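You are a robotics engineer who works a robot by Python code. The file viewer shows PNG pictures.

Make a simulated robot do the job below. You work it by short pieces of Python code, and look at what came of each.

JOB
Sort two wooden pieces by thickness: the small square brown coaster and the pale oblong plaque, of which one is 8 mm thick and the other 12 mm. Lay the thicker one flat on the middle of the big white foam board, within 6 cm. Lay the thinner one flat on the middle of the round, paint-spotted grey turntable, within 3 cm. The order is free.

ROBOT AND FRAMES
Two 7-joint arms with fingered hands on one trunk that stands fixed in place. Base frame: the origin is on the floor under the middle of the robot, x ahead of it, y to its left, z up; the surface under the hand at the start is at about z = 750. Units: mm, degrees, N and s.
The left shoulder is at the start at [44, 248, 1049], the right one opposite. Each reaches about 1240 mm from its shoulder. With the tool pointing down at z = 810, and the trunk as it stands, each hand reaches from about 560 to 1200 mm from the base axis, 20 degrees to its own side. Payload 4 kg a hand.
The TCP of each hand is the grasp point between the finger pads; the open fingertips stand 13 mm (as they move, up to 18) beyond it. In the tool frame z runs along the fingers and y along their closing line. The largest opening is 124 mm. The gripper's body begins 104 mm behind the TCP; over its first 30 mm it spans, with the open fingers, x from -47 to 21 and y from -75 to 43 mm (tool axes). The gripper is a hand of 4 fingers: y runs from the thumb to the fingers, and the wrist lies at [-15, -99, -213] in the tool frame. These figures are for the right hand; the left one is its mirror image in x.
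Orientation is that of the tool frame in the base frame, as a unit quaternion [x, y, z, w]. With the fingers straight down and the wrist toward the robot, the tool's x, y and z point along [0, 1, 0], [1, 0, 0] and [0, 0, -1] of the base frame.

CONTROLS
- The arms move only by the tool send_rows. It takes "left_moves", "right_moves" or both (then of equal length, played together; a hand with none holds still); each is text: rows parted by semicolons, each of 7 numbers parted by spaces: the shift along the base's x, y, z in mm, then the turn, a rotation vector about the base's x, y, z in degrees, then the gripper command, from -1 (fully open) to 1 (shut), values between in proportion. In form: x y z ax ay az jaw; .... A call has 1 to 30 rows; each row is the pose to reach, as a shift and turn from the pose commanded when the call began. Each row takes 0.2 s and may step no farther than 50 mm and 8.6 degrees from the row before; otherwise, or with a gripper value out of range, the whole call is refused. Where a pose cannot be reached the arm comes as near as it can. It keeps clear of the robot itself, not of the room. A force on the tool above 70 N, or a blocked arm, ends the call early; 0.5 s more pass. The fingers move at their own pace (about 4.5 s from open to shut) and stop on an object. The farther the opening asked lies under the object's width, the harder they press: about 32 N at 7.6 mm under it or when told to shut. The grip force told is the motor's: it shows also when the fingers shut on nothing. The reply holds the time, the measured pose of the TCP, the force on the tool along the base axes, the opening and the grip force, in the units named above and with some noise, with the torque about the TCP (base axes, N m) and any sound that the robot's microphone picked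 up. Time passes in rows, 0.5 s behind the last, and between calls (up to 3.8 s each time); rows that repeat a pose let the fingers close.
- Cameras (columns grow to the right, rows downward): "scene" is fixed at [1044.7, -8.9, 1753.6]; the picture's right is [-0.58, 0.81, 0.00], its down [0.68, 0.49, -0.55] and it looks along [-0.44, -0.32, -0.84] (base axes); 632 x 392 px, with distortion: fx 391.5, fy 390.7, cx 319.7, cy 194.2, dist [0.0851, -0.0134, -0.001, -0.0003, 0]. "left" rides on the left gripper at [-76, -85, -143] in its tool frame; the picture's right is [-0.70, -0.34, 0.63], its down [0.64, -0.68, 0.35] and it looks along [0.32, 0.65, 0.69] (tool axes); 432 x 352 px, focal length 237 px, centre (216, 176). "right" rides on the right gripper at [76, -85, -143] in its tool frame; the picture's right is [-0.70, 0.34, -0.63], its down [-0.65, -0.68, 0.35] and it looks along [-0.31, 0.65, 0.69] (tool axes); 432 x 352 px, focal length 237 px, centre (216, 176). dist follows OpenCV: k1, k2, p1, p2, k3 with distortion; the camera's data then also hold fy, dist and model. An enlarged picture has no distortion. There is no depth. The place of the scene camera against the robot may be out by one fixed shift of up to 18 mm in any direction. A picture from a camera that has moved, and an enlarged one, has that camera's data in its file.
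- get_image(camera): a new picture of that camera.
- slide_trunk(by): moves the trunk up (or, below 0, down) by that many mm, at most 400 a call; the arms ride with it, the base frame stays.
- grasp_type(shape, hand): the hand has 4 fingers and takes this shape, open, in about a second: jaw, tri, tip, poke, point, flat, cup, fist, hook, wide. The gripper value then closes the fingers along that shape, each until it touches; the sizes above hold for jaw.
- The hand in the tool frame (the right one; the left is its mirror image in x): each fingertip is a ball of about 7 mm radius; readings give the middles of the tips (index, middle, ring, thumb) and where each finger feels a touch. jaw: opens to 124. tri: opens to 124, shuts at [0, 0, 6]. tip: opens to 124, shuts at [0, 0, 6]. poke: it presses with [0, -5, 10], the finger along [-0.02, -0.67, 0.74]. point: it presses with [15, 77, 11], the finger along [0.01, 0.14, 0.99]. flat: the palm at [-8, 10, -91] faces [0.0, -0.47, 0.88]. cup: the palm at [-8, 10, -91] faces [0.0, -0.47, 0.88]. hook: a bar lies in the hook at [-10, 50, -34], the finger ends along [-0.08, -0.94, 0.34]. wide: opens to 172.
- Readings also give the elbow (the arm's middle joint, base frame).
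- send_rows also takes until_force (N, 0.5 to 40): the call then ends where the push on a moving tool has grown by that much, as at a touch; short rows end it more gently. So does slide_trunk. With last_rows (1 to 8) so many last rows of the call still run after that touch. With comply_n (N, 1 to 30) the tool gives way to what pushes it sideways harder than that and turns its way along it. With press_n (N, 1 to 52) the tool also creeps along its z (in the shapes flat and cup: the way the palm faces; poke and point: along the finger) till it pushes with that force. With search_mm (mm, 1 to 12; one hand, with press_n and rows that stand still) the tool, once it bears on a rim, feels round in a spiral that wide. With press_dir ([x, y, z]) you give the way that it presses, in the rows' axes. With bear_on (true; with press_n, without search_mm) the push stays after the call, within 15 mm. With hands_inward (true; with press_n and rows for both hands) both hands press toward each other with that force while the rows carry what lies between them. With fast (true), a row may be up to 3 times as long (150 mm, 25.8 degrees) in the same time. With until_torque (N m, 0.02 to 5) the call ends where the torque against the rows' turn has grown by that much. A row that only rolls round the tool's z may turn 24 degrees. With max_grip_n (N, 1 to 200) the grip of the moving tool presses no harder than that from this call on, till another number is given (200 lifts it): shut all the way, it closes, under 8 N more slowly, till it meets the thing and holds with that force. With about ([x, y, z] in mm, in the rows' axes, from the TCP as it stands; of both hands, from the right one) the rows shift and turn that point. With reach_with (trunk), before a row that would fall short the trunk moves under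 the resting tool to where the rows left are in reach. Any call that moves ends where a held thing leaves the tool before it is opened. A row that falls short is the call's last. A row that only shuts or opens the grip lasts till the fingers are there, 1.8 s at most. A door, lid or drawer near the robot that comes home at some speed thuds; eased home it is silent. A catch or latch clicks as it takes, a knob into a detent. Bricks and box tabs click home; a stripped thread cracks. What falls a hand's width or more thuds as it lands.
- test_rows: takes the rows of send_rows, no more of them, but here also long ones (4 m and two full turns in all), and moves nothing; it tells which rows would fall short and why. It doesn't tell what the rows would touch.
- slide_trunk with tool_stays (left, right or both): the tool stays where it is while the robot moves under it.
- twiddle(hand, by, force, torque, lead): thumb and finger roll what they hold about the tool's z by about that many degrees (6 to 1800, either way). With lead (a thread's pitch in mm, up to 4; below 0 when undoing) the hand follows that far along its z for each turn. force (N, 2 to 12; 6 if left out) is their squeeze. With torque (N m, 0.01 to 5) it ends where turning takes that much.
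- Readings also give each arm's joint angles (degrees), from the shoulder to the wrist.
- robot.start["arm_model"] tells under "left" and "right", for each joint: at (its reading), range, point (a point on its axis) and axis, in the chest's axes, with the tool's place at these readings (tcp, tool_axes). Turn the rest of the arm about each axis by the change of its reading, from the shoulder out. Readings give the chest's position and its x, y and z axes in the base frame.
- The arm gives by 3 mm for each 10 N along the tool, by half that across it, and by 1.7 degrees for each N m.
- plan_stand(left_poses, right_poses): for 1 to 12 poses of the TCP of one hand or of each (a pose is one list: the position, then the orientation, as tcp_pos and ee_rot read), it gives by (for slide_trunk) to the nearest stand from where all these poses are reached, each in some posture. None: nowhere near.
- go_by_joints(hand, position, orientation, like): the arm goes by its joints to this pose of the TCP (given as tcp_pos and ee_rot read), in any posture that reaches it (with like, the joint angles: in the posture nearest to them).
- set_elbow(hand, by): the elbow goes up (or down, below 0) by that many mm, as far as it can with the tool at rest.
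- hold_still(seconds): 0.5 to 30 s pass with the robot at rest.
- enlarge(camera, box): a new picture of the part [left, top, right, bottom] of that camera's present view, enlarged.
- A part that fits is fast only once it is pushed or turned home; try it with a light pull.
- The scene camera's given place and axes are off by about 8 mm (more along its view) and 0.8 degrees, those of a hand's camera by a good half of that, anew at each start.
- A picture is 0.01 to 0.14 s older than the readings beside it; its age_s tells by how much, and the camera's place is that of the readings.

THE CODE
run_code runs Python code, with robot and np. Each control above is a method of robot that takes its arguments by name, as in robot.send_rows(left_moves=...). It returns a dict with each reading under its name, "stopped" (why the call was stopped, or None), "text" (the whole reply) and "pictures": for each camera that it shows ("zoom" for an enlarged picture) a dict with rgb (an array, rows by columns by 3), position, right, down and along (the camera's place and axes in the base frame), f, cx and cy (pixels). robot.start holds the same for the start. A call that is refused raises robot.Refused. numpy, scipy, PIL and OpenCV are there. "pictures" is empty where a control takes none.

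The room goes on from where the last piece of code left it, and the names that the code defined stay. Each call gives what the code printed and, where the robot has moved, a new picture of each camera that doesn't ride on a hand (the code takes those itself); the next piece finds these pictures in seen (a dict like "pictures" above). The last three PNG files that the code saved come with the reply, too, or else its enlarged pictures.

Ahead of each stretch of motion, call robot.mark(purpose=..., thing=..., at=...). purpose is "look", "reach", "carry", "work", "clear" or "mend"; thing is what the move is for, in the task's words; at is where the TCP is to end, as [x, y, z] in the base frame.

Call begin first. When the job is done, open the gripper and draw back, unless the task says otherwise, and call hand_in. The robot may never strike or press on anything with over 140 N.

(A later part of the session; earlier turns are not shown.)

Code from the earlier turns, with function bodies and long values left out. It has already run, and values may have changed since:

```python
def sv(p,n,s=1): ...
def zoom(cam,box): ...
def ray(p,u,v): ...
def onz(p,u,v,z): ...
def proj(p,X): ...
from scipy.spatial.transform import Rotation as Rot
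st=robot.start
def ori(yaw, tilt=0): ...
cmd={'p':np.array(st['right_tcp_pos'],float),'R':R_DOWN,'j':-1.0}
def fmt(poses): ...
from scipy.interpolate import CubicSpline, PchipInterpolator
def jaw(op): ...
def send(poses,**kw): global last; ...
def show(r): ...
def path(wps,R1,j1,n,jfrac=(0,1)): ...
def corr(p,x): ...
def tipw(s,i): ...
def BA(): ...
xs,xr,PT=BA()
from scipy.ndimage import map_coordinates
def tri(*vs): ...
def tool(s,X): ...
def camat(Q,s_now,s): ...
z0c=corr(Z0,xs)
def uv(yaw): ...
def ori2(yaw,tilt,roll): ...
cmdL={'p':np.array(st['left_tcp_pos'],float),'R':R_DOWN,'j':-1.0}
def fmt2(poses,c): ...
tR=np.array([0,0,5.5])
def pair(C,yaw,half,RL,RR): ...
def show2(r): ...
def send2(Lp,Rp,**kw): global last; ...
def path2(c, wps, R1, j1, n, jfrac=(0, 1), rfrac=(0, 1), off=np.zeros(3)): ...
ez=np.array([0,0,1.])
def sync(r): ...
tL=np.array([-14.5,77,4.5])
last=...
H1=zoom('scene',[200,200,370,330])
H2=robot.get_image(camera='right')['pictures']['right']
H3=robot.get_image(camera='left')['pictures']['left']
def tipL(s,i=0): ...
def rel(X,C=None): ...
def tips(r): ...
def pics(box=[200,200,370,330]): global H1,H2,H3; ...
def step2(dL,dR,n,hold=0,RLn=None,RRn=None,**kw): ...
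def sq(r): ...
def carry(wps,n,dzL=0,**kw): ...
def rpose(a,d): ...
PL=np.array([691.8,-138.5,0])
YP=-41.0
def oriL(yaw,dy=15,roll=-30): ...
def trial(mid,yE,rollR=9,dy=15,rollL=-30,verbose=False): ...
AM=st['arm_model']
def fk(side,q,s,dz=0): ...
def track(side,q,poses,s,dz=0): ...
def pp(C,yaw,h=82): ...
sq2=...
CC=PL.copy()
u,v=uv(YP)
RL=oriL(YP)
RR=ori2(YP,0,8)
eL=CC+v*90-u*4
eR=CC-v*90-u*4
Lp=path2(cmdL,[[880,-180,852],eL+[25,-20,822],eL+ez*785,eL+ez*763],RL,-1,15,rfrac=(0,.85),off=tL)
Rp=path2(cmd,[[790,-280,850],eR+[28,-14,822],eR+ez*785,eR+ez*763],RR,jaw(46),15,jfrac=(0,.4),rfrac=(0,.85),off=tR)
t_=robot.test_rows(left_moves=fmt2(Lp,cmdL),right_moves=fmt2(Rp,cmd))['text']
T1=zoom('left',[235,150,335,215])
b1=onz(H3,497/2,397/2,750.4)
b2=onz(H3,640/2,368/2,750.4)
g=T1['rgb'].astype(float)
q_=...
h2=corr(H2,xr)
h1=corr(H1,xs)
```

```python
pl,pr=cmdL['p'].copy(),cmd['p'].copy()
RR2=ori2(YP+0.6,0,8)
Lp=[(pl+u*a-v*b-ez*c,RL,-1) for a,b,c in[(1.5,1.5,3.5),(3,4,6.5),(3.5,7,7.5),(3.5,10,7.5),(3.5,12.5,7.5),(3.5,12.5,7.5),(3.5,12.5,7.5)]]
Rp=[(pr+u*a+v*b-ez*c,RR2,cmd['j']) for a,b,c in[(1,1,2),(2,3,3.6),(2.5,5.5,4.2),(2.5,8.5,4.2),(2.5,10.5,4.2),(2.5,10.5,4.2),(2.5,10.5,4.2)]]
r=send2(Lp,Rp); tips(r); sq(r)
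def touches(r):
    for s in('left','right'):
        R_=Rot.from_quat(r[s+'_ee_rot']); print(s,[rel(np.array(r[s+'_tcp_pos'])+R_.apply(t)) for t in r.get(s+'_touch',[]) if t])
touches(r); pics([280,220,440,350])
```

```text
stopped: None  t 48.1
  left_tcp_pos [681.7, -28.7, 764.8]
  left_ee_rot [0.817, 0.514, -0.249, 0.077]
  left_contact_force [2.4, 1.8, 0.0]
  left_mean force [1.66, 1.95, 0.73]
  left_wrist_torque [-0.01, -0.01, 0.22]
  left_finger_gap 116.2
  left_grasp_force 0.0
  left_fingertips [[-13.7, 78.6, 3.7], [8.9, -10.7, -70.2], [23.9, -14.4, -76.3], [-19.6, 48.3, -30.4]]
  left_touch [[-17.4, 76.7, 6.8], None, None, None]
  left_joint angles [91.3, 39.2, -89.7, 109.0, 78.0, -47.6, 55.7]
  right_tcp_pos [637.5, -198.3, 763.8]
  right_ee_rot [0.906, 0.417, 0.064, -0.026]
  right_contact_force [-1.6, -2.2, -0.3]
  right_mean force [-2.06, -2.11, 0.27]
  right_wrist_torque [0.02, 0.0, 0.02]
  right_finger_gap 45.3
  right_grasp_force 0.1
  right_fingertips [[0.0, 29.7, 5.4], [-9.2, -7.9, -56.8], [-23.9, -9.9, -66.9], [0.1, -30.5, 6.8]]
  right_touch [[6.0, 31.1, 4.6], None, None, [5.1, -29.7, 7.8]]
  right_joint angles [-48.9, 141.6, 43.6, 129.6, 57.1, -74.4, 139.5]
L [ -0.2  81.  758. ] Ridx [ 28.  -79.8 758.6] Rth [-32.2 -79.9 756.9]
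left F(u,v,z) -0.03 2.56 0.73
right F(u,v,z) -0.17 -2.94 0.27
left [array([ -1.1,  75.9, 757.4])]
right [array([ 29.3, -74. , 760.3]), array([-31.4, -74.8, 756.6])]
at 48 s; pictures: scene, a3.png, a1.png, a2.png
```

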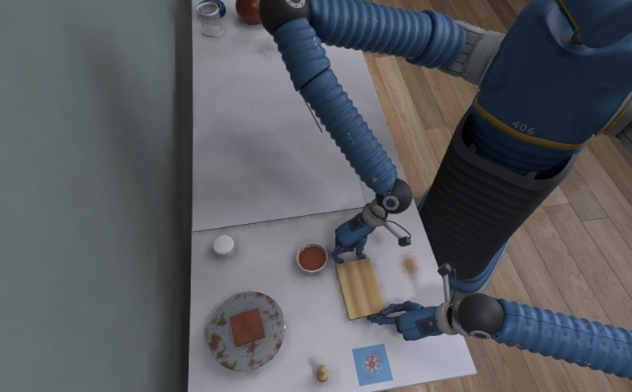

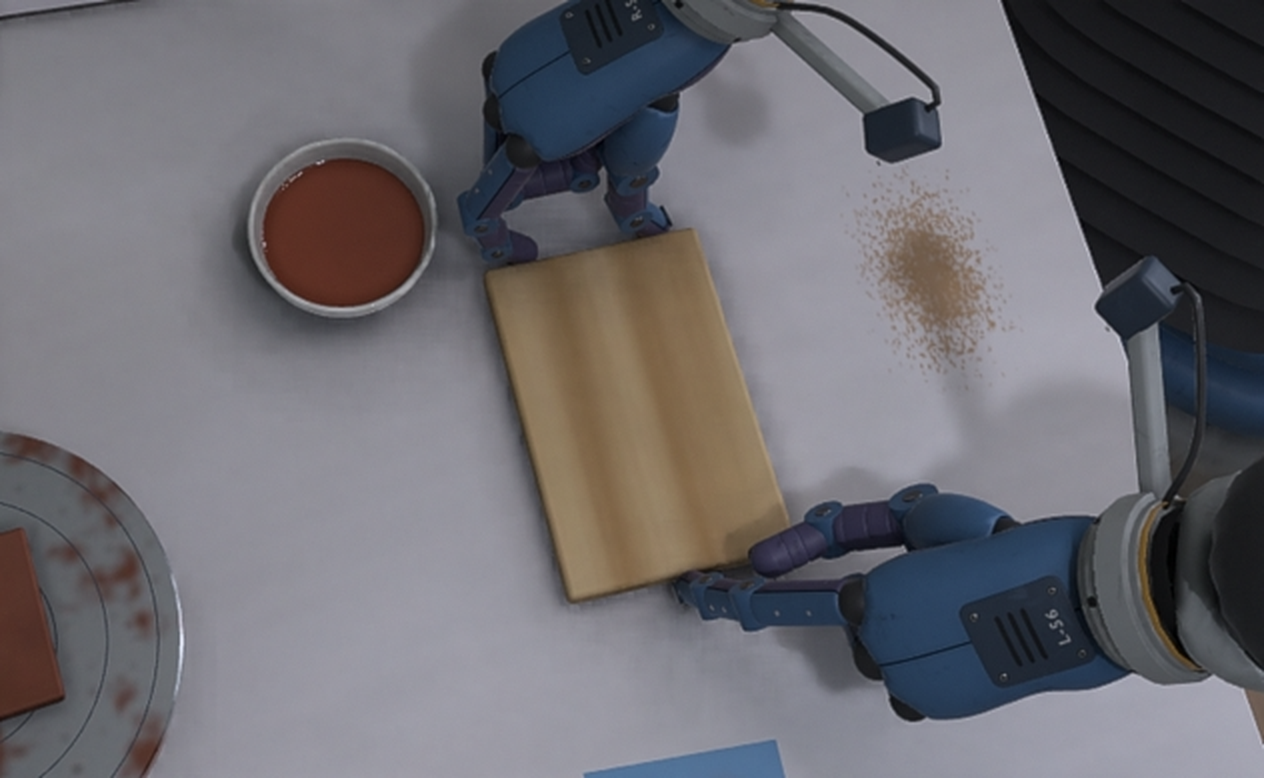

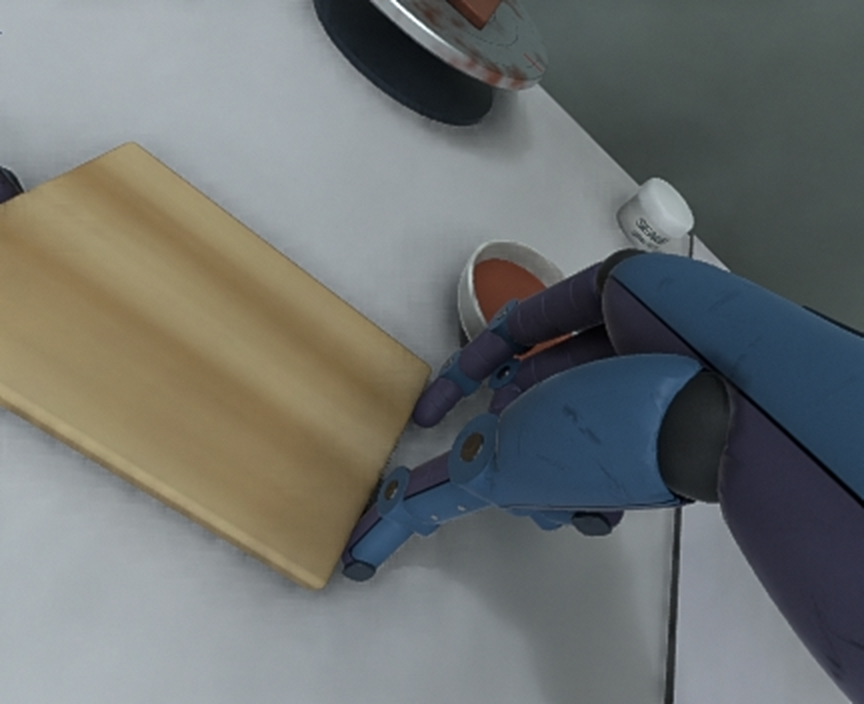

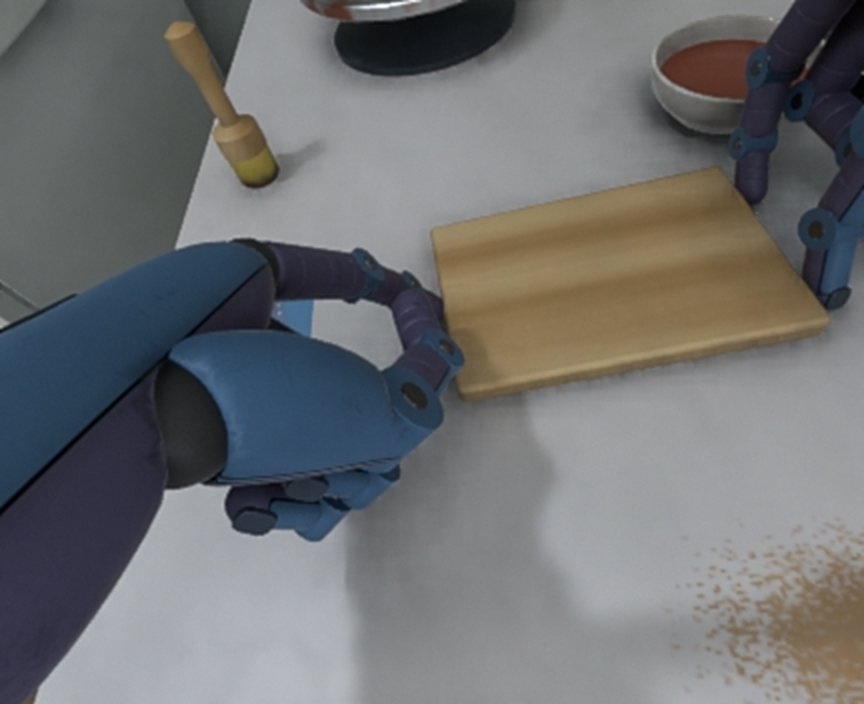

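```python
r=step2(-v*4.5-u*0.7,v*3-ez*0.7,2,hold=2,RRn=ori2(YP+0.6,0.7,8)); tips(r); sq(r); touches(r); pics([280,220,440,350])
```

```text
stopped: None  t 49.3
  left_tcp_pos [680.0, -30.2, 765.8]
  left_ee_rot [0.813, 0.522, -0.248, 0.08]
  left_contact_force [5.5, 6.7, -0.8]
  left_mean force [5.43, 5.99, 0.09]
  left_wrist_torque [0.08, -0.05, 0.76]
  left_finger_gap 116.2
  left_grasp_force 0.1
  left_fingertips [[-12.6, 77.7, 3.6], [8.9, -10.7, -70.2], [23.9, -14.4, -76.3], [-19.6, 48.3, -30.4]]
  left_touch [[-16.7, 79.9, 7.4], None, None, None]
  left_joint angles [91.3, 39.3, -89.7, 109.6, 76.6, -47.8, 57.7]
  right_tcp_pos [638.4, -197.5, 762.9]
  right_ee_rot [0.907, 0.416, 0.062, -0.03]
  right_contact_force [-5.4, -7.5, 2.4]
  right_mean force [-4.94, -6.87, 2.26]
  right_wrist_torque [-0.03, 0.0, 0.03]
  right_finger_gap 46.2
  right_grasp_force 0.1
  right_fingertips [[0.0, 29.7, 5.4], [-9.2, -7.9, -56.8], [-23.9, -9.9, -66.9], [-1.2, -31.3, 7.0]]
  right_touch [[5.3, 30.5, 4.3], None, None, [3.6, -29.9, 7.3]]
  right_joint angles [-49.1, 141.6, 43.7, 129.2, 57.7, -74.0, 139.1]
L [ -1.8  81.  758.8] Ridx [ 28.1 -78.7 757.5] Rth [-32.9 -79.9 755.9]
left F(u,v,z) 0.17 8.08 0.09
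right F(u,v,z) 0.78 -8.43 2.26
left [array([  1.5,  76.2, 757.2])]
right [array([ 28.9, -73.6, 759.3]), array([-31.5, -75.1, 756.2])]
at 49 s; pictures: scene, a3.png, a1.png, a2.png
```

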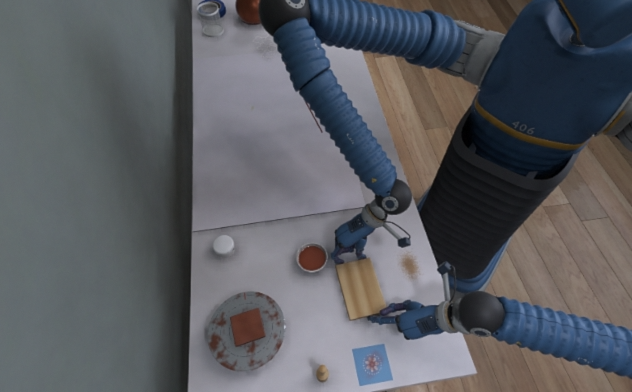

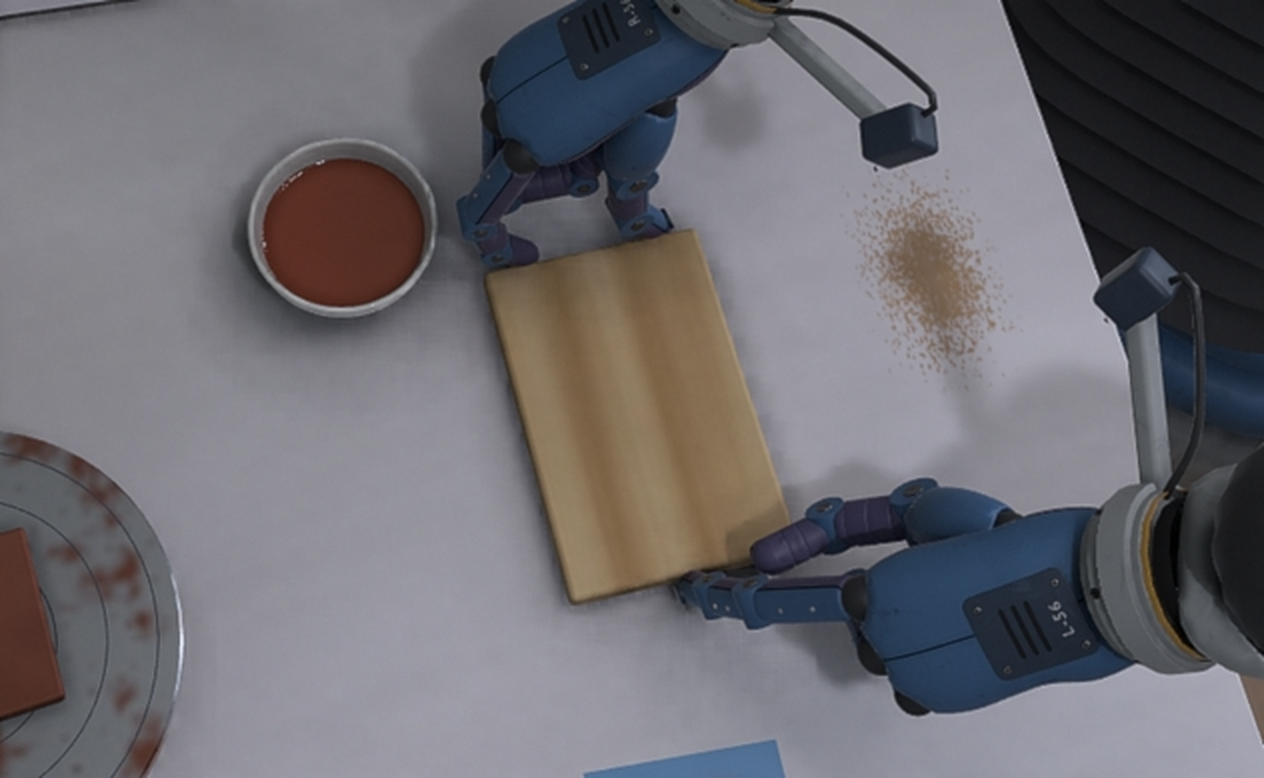

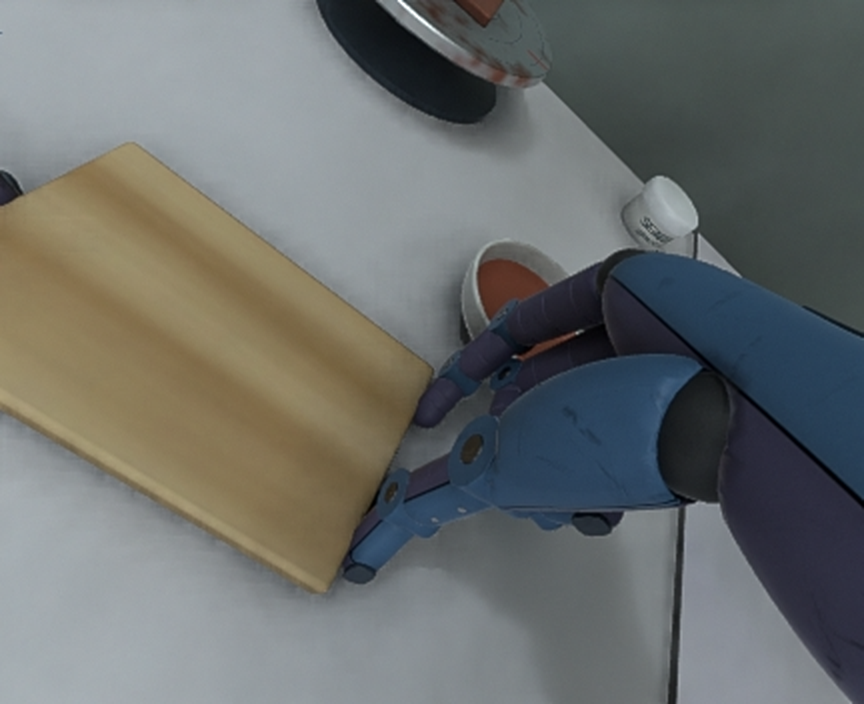

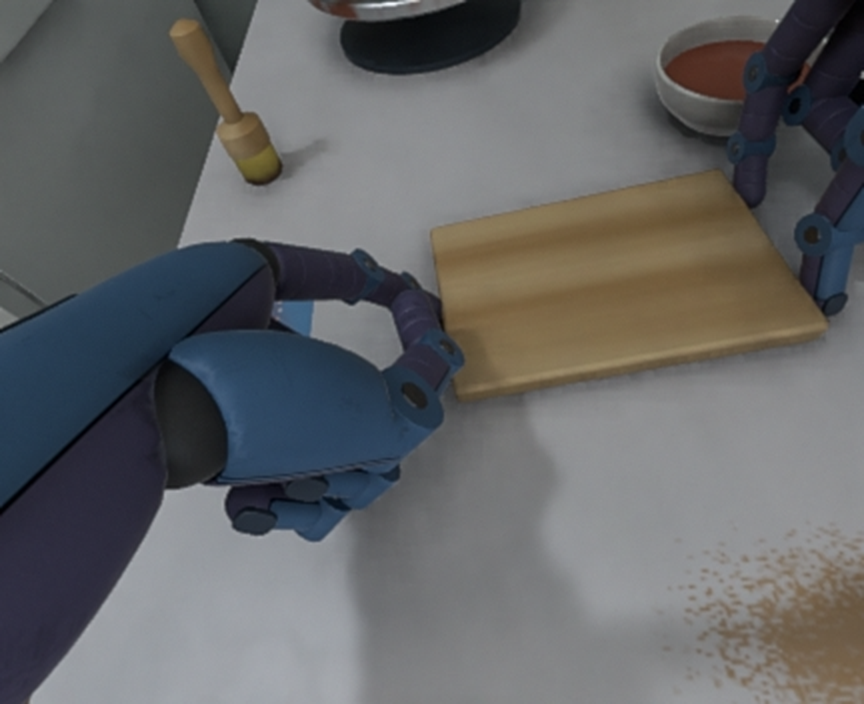

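```python
h2=corr(H2,xr)
for h in (775,780,785,790):
    c=onz(z0c,341,103,h); print(h,c,[np.linalg.norm(onz(h2,a/2,b/2,h)-c).round(1) for a,b in[(461,295),(505,238),(550,262),(470,332)]])
robot.mark(purpose='carry',thing='pale oblong plaque (the thicker piece) to the foam board',at=[328,-755,768])
pl,pr=cmdL['p'].copy(),cmd['p'].copy(); GL,GR=(pl-v*1.5,cmdL['R']),(pr+v*1.5+ez*0.7,cmd['R'])
prof=[(0,0),(0,2),(0.5,6),(1.5,12),(3,18)]
r=send2([(GL[0]-u*a+ez*b,GL[1],-1) for a,b in prof],[(GR[0]-u*a+ez*b,GR[1],cmd['j']) for a,b in prof]); tips(r); sq(r); touches(r); pics([280,220,440,350])
```

```text
775 [ 703.24 -286.84  775.  ] [np.float64(47.5), np.float64(46.6), np.float64(45.9), np.float64(50.4)]
780 [ 704.96 -285.45  780.  ] [np.float64(50.6), np.float64(40.6), np.float64(37.1), np.float64(55.0)]
785 [ 706.68 -284.06  785.  ] [np.float64(54.3), np.float64(35.5), np.float64(28.4), np.float64(59.8)]
790 [ 708.4  -282.68  790.  ] [np.float64(58.4), np.float64(31.8), np.float64(19.7), np.float64(64.7)]
stopped: None  t 50.8
  left_tcp_pos [678.6, -28.1, 783.9]
  left_ee_rot [0.81, 0.526, -0.247, 0.079]
  left_contact_force [9.0, 9.5, 0.0]
  left_wrist_torque [0.11, -0.05, 1.06]
  left_finger_gap 0.0
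  left_grasp_force 0.1
  left_fingertips [[-14.4, 78.1, 3.8], [8.9, -10.7, -70.2], [23.9, -14.4, -76.3], [-19.6, 48.3, -30.4]]
  left_touch [[-19.0, 80.5, 8.1], None, None, None]
  left_joint angles [92.3, 39.7, -88.9, 110.5, 76.9, -49.3, 59.0]
  right_tcp_pos [635.7, -194.4, 781.0]
  right_ee_rot [0.907, 0.416, 0.061, -0.032]
  right_contact_force [-9.0, -9.3, 0.1]
  right_wrist_torque [-0.02, 0.03, -0.03]
  right_finger_gap 45.8
  right_grasp_force 0.1
  right_fingertips [[0.0, 29.7, 5.4], [-8.2, -6.8, -57.3], [-23.9, -9.9, -66.9], [0.0, -31.1, 6.7]]
  right_touch [[5.2, 31.4, 4.1], None, None, [6.0, -28.5, 5.0]]
  right_joint angles [-47.4, 141.5, 44.4, 129.7, 59.7, -74.4, 138.1]
L [ -3.4  80.9 777.3] Ridx [ 24.  -78.1 775.4] Rth [-36.8 -78.2 774.6]
left F(u,v,z) 0.56 13.07 0.0
right F(u,v,z) -0.69 -12.92 0.1
left [array([  0.3,  75.6, 775.5])]
right [array([ 25.7, -73.1, 777.4]), array([-34.2, -72.5, 777.1])]
at 51 s; pictures: scene, a3.png, a1.png, a2.png
```

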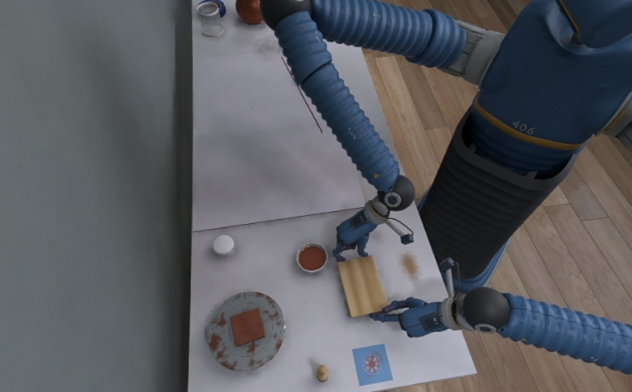

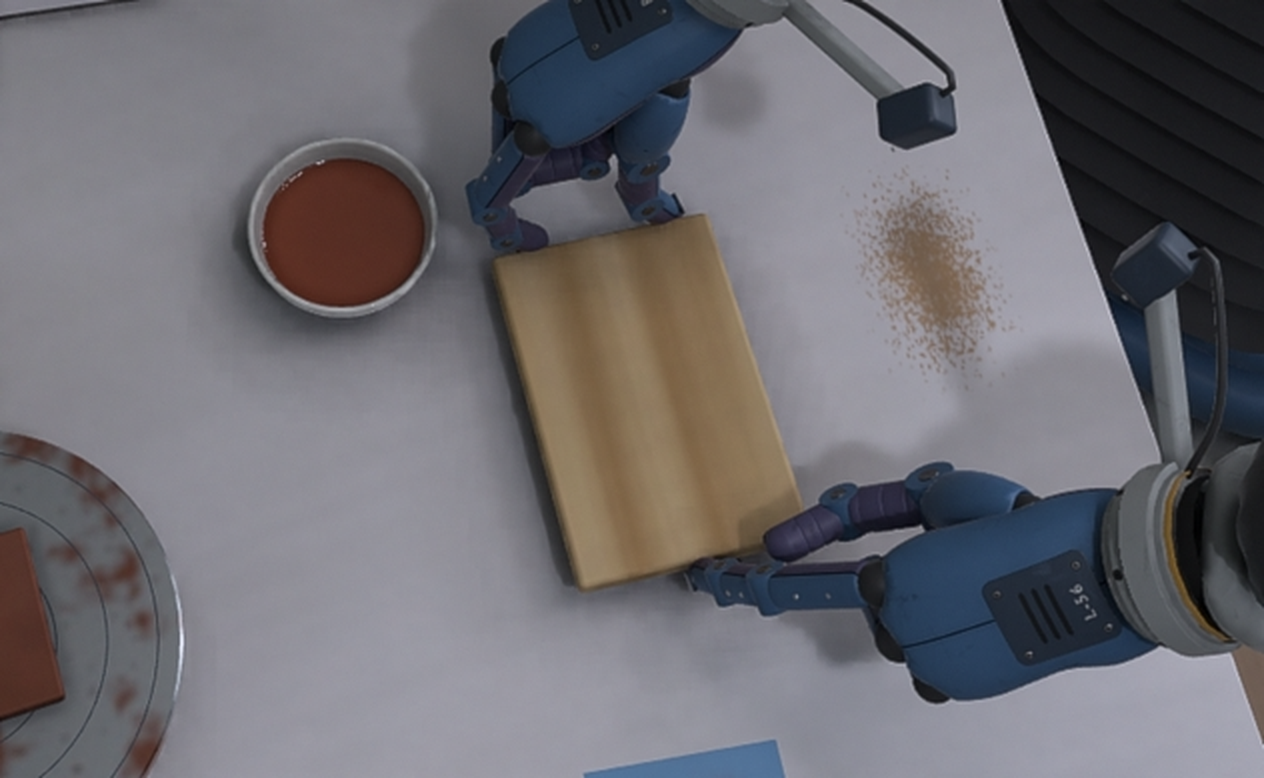

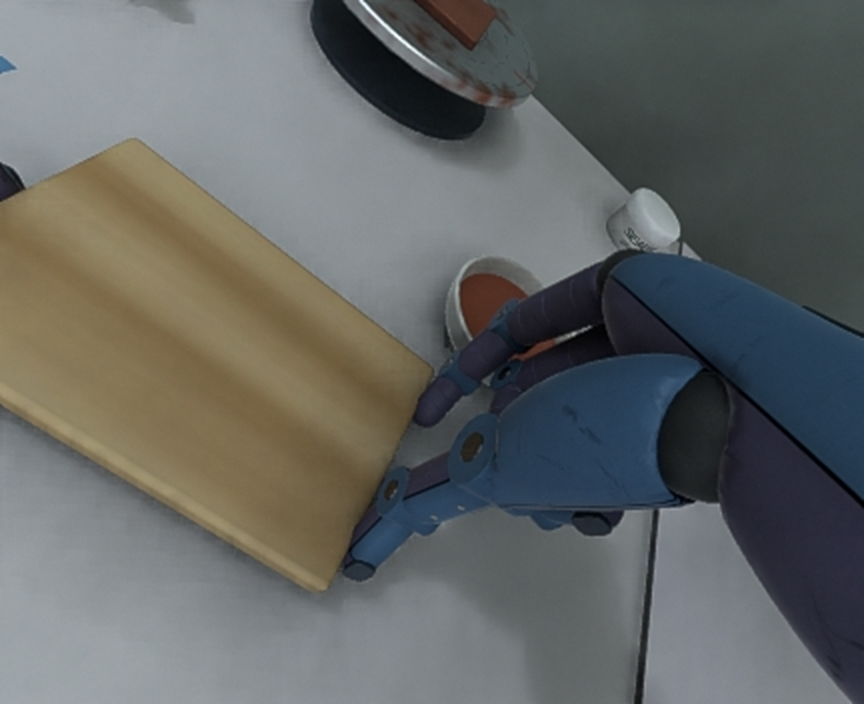

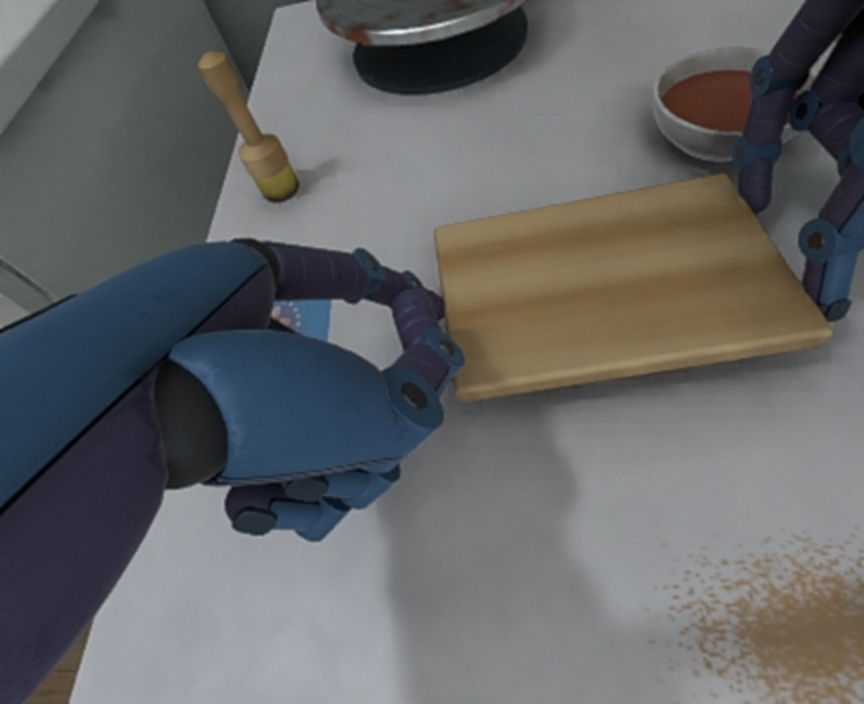

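```python
def rigid(c,dyaw):
    D=Rot.from_euler('z',dyaw,degrees=True); c=np.array(c,float)
    return (c+D.apply(GL[0]-PL),D*GL[1],-1),(c+D.apply(GR[0]-PL),D*GR[1],cmd['j'])
W=np.array([[*(PL-u*3)[:2],18,0],[642,-195,31,0],[603,-275,34,0],[574,-420,32,-2],[515,-565,26,-4],[425,-667,18,-5.5],[385,-699,11,-6]])
sW=np.r_[0,np.cumsum(np.linalg.norm(np.diff(W[:,:3],axis=0),axis=1))]; fW=PchipInterpolator(sW,W); print(sW)
def seg(s0,s1,n):
    o=[]
    for i in range(1,n+1):
        t=i/n; w=t*t*(3-2*t)*.7+.3*t; x=fW(s0+(s1-s0)*w); o.append(rigid(x[:3],x[3]))
    return [a for a,b in o],[b for a,b in o]
La,Ra=seg(0,sW[-1],30)
t_=robot.test_rows(left_moves=fmt2(La,cmdL),right_moves=fmt2(Ra,cmd))['text']; print(t_)
if t_.startswith('every'):
    sM=380; r=send2(*seg(0,sM,26)); x=fW(sM); CC=np.array([x[0],x[1],0]); u,v=uv(YP+x[3]); print(x); tips(r); sq(r); touches(r); print(r['left_elbow'],r['right_elbow']); pics([200,100,400,270])
```

```text
[  0.    76.47 165.52 313.4  470.06 606.33 658.03]
every row is in reach
left fingertips at the last pose, as now bent (base frame): [[436.0, -647.0, 770.0], [401.0, -556.0, 834.0], [407.0, -541.0, 832.0], [422.0, -624.0, 806.0]]
right fingertips at the last pose, as now bent (base frame): [[349.0, -770.0, 770.0], [311.0, -756.0, 831.0], [297.0, -765.0, 838.0], [307.0, -726.0, 769.0]]
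stopped: None  t 56.4
  left_tcp_pos [549.4, -375.1, 794.6]
  left_ee_rot [0.82, 0.511, -0.247, 0.076]
  left_contact_force [9.5, 10.6, 0.1]
  left_wrist_torque [0.14, -0.02, 1.21]
  left_finger_gap 0.0
  left_grasp_force 0.1
  left_fingertips [[-14.8, 75.7, 4.3], [8.9, -10.7, -70.2], [23.9, -14.4, -76.3], [-19.6, 48.3, -30.4]]
  left_touch [[-19.2, 79.2, 9.3], None, None, None]
  left_joint angles [92.6, 4.1, -89.8, 101.8, 59.2, -58.2, 87.8]
  right_tcp_pos [497.4, -538.8, 793.6]
  right_ee_rot [0.916, 0.396, 0.059, -0.032]
  right_contact_force [-10.1, -11.1, 0.3]
  right_wrist_torque [-0.07, 0.02, -0.07]
  right_finger_gap 45.0
  right_grasp_force 0.1
  right_fingertips [[0.0, 29.7, 5.4], [-8.2, -6.8, -57.3], [-23.9, -9.9, -66.9], [0.0, -31.1, 6.7]]
  right_touch [[5.2, 30.5, 4.2], None, None, [6.4, -28.5, 5.0]]
  right_joint angles [-22.5, 71.4, 35.5, 137.5, 46.1, -88.0, 78.5]
[ 553.28 -483.86   29.99   -2.87]
L [ -1.4  81.9 788.3] Ridx [ 27.4 -77.3 787.9] Rth [-33.4 -77.8 787.3]
left F(u,v,z) -0.5 14.23 0.1
right F(u,v,z) 0.41 -15.0 0.3
left [array([  3.4,  76.7, 785.7])]
right [array([ 28.2, -72.3, 789.8]), array([-30.8, -71.7, 789.8])]
[562.1, 249.6, 987.0] [-5.0, -747.1, 909.6]
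at 56 s; pictures: scene, a3.png, a1.png, a2.png
```

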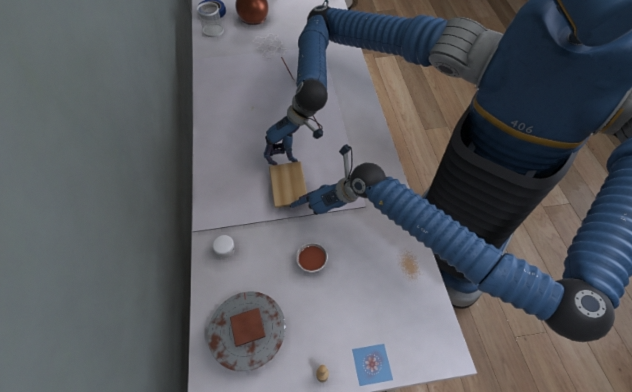

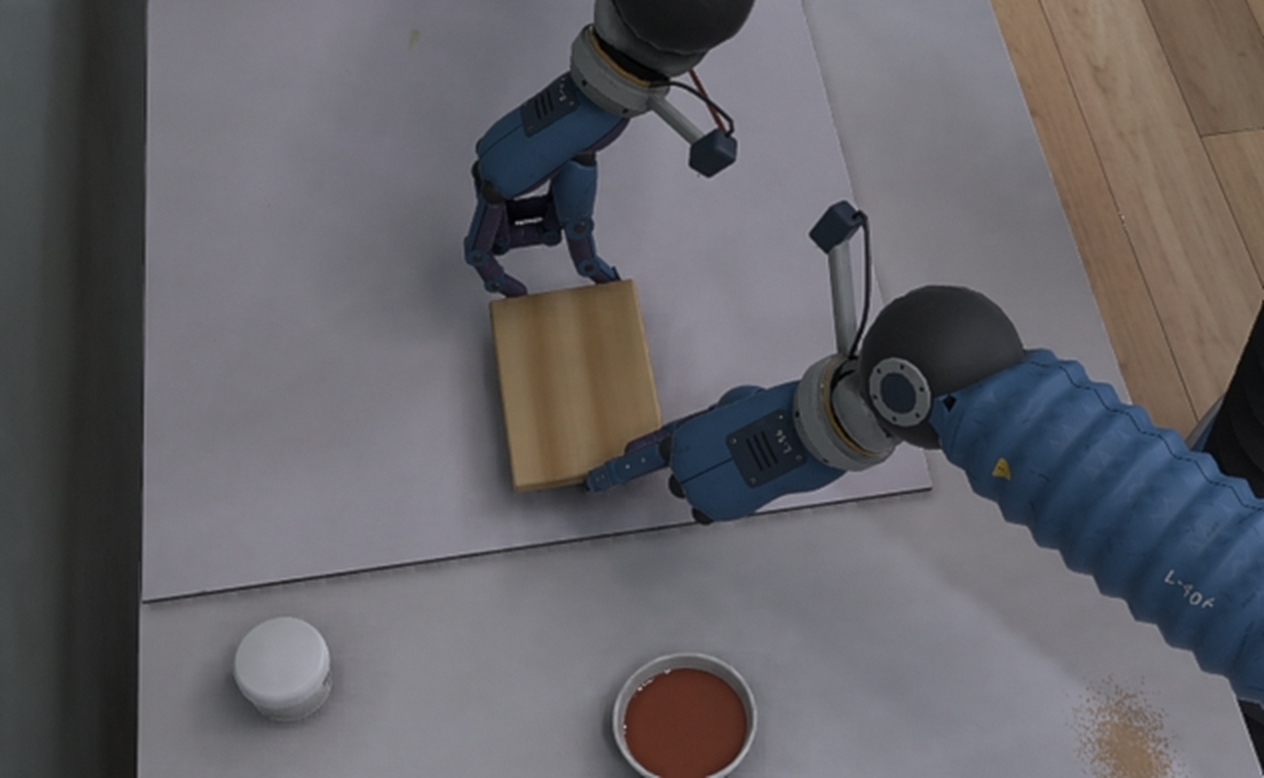

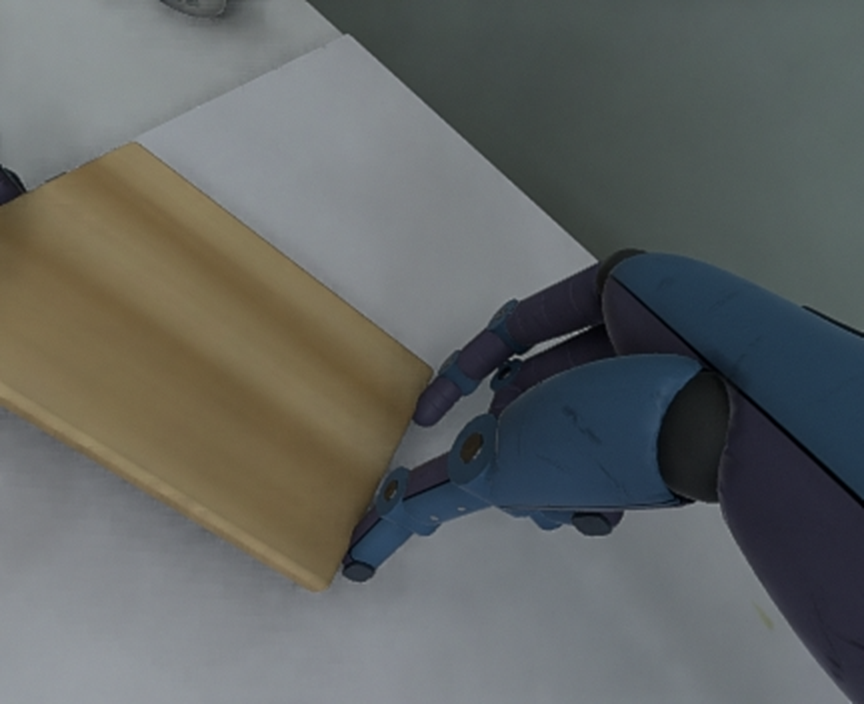

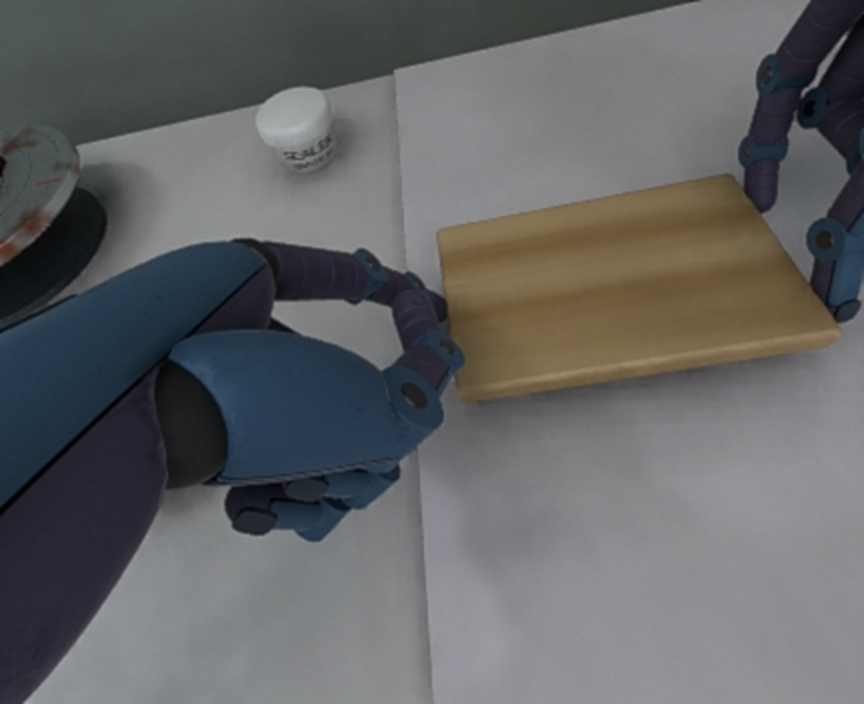

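```python
def track2(side,q,poses,s,k=0.0,rw=200):
    q=np.array(q,float); out=[]; rg=np.array(AM[side]['range']); mid=rg.mean(1); hw=(rg[:,1]-rg[:,0])/2
    for p,R,_ in poses:
        for it in range(12):
            x,Rx,P_,A_=fk(side,q,s); e=np.r_[p-x,(R*Rx.inv()).as_rotvec()*rw]; n=np.linalg.norm(e)
            e*=min(1,5/max(n,1e-6)); J=np.vstack([np.cross(A_,x-P_).T,A_.T*rw]); Ji=np.linalg.pinv(J)
            q=np.clip(q+np.degrees(Ji@e)-(np.eye(7)-Ji@J)@(k*((q-mid)/hw)**3),rg[:,0],rg[:,1])
        out.append((q.round(),P_[3].round(),round(n,1)))
    return out
L1,R1_=seg(0,380,26); L2,R2_=seg(380,sW[-1],20)
for k in(0,0.5,1.5,3):
    a=track2('right',[-47.4,141.5,44.4,129.7,59.7,-74.4,138.1],R1_,last,k); print(k,'past',a[-1],[int(o[1][2]) for o in a[::3]])
    b=track2('right',last['right_joint angles'],R2_,last,k); print('   next',b[-1],[int(o[1][2]) for o in b[::2]])
print(robot.test_rows(left_moves=fmt2(L2,cmdL),right_moves=fmt2(R2_,cmd)))
```

```text
0 past (array([-22.,  72.,  34., 137.,  46., -87.,  79.]), array([  -4., -749.,  911.]), np.float64(0.0)) [1254, 1255, 1251, 1235, 1201, 1142, 1045, 957, 917]
   next (array([-36.,  43.,  66., 129.,  53., -83.,  40.]), array([-200., -627.,  786.]), np.float64(0.0)) [906, 889, 868, 849, 832, 816, 804, 796, 790, 787]
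0.5 past (array([-18.,  70.,  31., 137.,  45., -89.,  77.]), array([  -3., -743.,  889.]), np.float64(0.0)) [1253, 1253, 1250, 1236, 1206, 1153, 1045, 935, 895]
   next (array([-31.,  41.,  65., 129.,  51., -86.,  37.]), array([-185., -617.,  759.]), np.float64(0.0)) [905, 884, 861, 840, 820, 803, 788, 777, 768, 761]
1.5 past (array([-16.,  69.,  30., 137.,  45., -90.,  76.]), array([  -1., -740.,  879.]), np.float64(0.0)) [1252, 1252, 1250, 1239, 1214, 1169, 1046, 917, 884]
   next (array([-29.,  40.,  65., 129.,  50., -88.,  36.]), array([-174., -611.,  744.]), np.float64(0.0)) [902, 877, 852, 829, 808, 790, 775, 763, 753, 746]
3 past (array([-16.,  69.,  31., 137.,  45., -90.,  76.]), array([  -2., -740.,  881.]), np.float64(0.0)) [1251, 1251, 1252, 1243, 1220, 1178, 1053, 917, 886]
   next (array([-28.,  40.,  65., 129.,  50., -89.,  35.]), array([-171., -609.,  739.]), np.float64(0.0)) [898, 870, 845, 822, 802, 784, 768, 757, 747, 741]
{'stopped': None, 'text': 'every row is in reach\nleft fingertips at the last pose, as now bent (base frame): [[435.0, -647.0, 771.0], [401.0, -556.0, 834.0], [407.0, -541.0, 832.0], [422.0, -624.0, 806.0]]\nright fingertips at the last pose, as now bent (base frame): [[349.0, -770.0, 770.0], [311.0, -756.0, 831.0], [297.0, -765.0, 838.0], [307.0, -726.0, 769.0]]', 'every row is in reach': '', 'left fingertips at the last pose, as now bent (base frame)': [[435.0, -647.0, 771.0], [401.0, -556.0, 834.0], [407.0, -541.0, 832.0], [422.0, -624.0, 806.0]], 'right fingertips at the last pose, as now bent (base frame)': [[349.0, -770.0, 770.0], [311.0, -756.0, 831.0], [297.0, -765.0, 838.0], [307.0, -726.0, 769.0]], 'pictures': {}}
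at 56 s; pictures: scene
```

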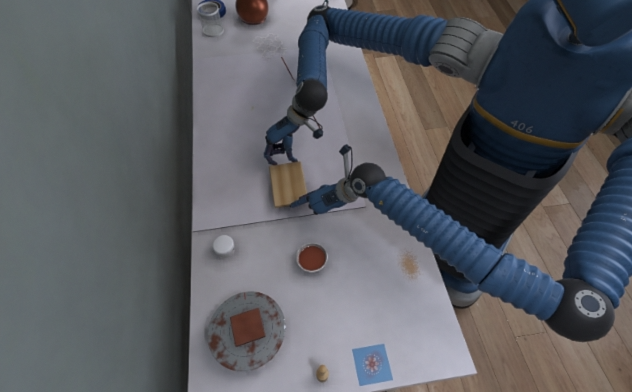

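```python
def raise_elbow(side,q,s,by):
    q=np.array(q,float); x0,R0_,P0,_=fk(side,q,s)
    for it in range(300):
        x,Rx,P_,A_=fk(side,q,s); J=np.vstack([np.cross(A_,x-P_).T,A_.T*200,np.r_[np.cross(A_[:3],P_[3]-P_[:3])[:,2],0,0,0,0]])
        e=np.r_[x0-x,(R0_*Rx.inv()).as_rotvec()*200,np.clip(P0[3,2]+by-P_[3,2],-3,3)]; q+=np.degrees(np.linalg.solve(J,e))
    return q
for by in(60,100,140):
    q=raise_elbow('right',last['right_joint angles'],last,by); b=track2('right',q,R2_,last); print(by,q.round(),b[-1],[int(o[1][2]) for o in b[::2]])
b=track2('left',last['left_joint angles'],L2,last); print(b[-1],[int(o[1][2]) for o in b[::2]])
s1=corr(seen['scene'],xs); print([onz(s1,a,b,750).round() for a,b in[(347,2),(476,373),(323,12),(253,18)]])
```

```text
60 [-40.  77.  49. 137.  48. -83.  84.] (array([-47.,  46.,  69., 129.,  55., -76.,  45.]), array([-228., -647.,  851.]), np.float64(0.0)) [967, 953, 935, 916, 899, 883, 871, 862, 856, 852]
100 [-58.  79.  64. 137.  49. -79.  87.] (array([-62.,  49.,  74., 129.,  58., -66.,  52.]), array([-247., -667.,  939.]), np.float64(0.0)) [1008, 1001, 991, 980, 969, 959, 951, 946, 942, 940]
140 [-83.  80.  87. 137.  49. -75.  90.] (array([-66.,  50.,  76., 129.,  58., -64.,  53.]), array([-250., -671.,  963.]), np.float64(0.0)) [1030, 1023, 1012, 1003, 995, 987, 979, 973, 968, 964]
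(array([ 90., -23., -93.,  85.,  54., -59.,  94.]), array([503.,  11., 968.]), np.float64(0.0)) [981, 980, 979, 978, 977, 975, 974, 972, 970, 969]
[array([-373., -885.,  750.]), array([704., 185., 750.]), array([-254., -929.,  750.]), array([  -47., -1145.,   750.])]
at 56 s; pictures: none, as the robot has not moved
```

```python
r=robot.set_elbow(hand='right',by=75); last=r; show2(r); sq(r); touches(r); print(r['right_elbow'])
f_=np.array(r['left_contact_force'])@v
L2,R2_=seg(380,sW[-1],20)
t_=robot.test_rows(left_moves=fmt2(L2,cmdL),right_moves=fmt2(R2_,cmd))['text']; print(t_)
if r['stopped'] is None and f_>8 and r['right_elbow'][2]>965 and t_.startswith('every'):
    r=send2(L2,R2_); x=fW(sW[-1]); CC=np.array([x[0],x[1],0]); u,v=uv(YP+x[3]); tips(r); sq(r); touches(r); print(r['left_elbow'],r['right_elbow'])
pics([170,20,400,240])
```

```text
stopped: None  t 58.1
  left_tcp_pos [549.0, -375.1, 794.9]
  left_ee_rot [0.822, 0.509, -0.245, 0.073]
  left_contact_force [9.1, 9.2, 0.1]
  left_wrist_torque [0.11, -0.05, 1.13]
  left_finger_gap 116.4
  left_grasp_force 0.0
  left_fingertips [[-15.1, 75.5, 5.2], [8.9, -10.7, -70.2], [23.9, -14.4, -76.3], [-19.6, 48.3, -30.4]]
  left_touch [[-18.9, 78.9, 9.5], None, None, None]
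  left_joint angles [92.8, 4.0, -89.8, 101.8, 59.5, -58.3, 87.5]
  right_tcp_pos [497.0, -539.2, 793.2]
  right_ee_rot [0.916, 0.396, 0.059, -0.032]
  right_contact_force [-10.0, -9.5, -0.1]
  right_wrist_torque [-0.04, 0.01, 0.02]
  right_finger_gap 45.6
  right_grasp_force 0.0
  right_fingertips [[0.0, 29.7, 5.4], [-8.2, -6.8, -57.3], [-23.9, -9.9, -66.9], [0.0, -31.1, 6.7]]
  right_touch [[5.5, 31.4, 3.9], None, None, [5.9, -29.4, 5.4]]
  right_joint angles [-44.6, 77.5, 52.7, 137.5, 48.1, -81.4, 84.6]
left F(u,v,z) 0.18 12.94 0.1
right F(u,v,z) -0.62 -13.78 -0.1
left [array([  2.7,  76. , 785.4])]
right [array([ 29.1, -72.6, 789.7]), array([-31.7, -72.7, 789. ])]
[-12.4, -763.0, 980.2]
every row is in reach
left fingertips at the last pose, as now bent (base frame): [[435.0, -648.0, 770.0], [401.0, -556.0, 834.0], [407.0, -541.0, 832.0], [422.0, -624.0, 806.0]]
right fingertips at the last pose, as now bent (base frame): [[349.0, -770.0, 770.0], [311.0, -756.0, 831.0], [297.0, -765.0, 838.0], [307.0, -726.0, 769.0]]
stopped: None  t 62.5
  left_tcp_pos [386.2, -590.4, 775.8]
  left_ee_rot [0.835, 0.487, -0.248, 0.067]
  left_contact_force [10.2, 8.8, -0.8]
  left_wrist_torque [0.15, -0.03, 1.07]
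  left_finger_gap 0.1
  left_grasp_force 0.1
  left_fingertips [[-15.1, 75.5, 5.2], [8.9, -10.7, -70.2], [23.9, -14.4, -76.3], [-19.6, 48.3, -30.4]]
  left_touch [[-19.0, 79.5, 8.2], None, None, None]
  left_joint angles [90.4, -22.1, -92.6, 87.2, 52.9, -61.3, 96.9]
  right_tcp_pos [325.4, -752.0, 774.8]
  right_ee_rot [0.926, 0.371, 0.061, -0.031]
  right_contact_force [-9.9, -8.6, 0.0]
  right_wrist_torque [-0.04, 0.02, -0.04]
  right_finger_gap 45.6
  right_grasp_force 0.1
  right_fingertips [[0.0, 29.7, 5.4], [-8.2, -6.8, -57.3], [-23.9, -9.9, -66.9], [0.0, -31.1, 6.7]]
  right_touch [[4.6, 31.0, 4.2], None, None, [6.6, -29.7, 5.4]]
  right_joint angles [-46.4, 45.5, 69.8, 129.2, 55.2, -76.5, 44.4]
L [ -1.9  80.  768.7] Ridx [ 27.7 -78.6 769.1] Rth [-33.1 -79.2 768.5]
left F(u,v,z) 0.52 13.46 -0.8
right F(u,v,z) -0.46 -13.11 0.0
left [array([  3.1,  76.3, 767.5])]
right [array([ 29. , -74.2, 770.9]), array([-31.7, -72.8, 770.7])]
[504.7, 20.1, 974.1] [-229.5, -644.6, 850.9]
at 62 s; pictures: scene, a3.png, a1.png, a2.png
```

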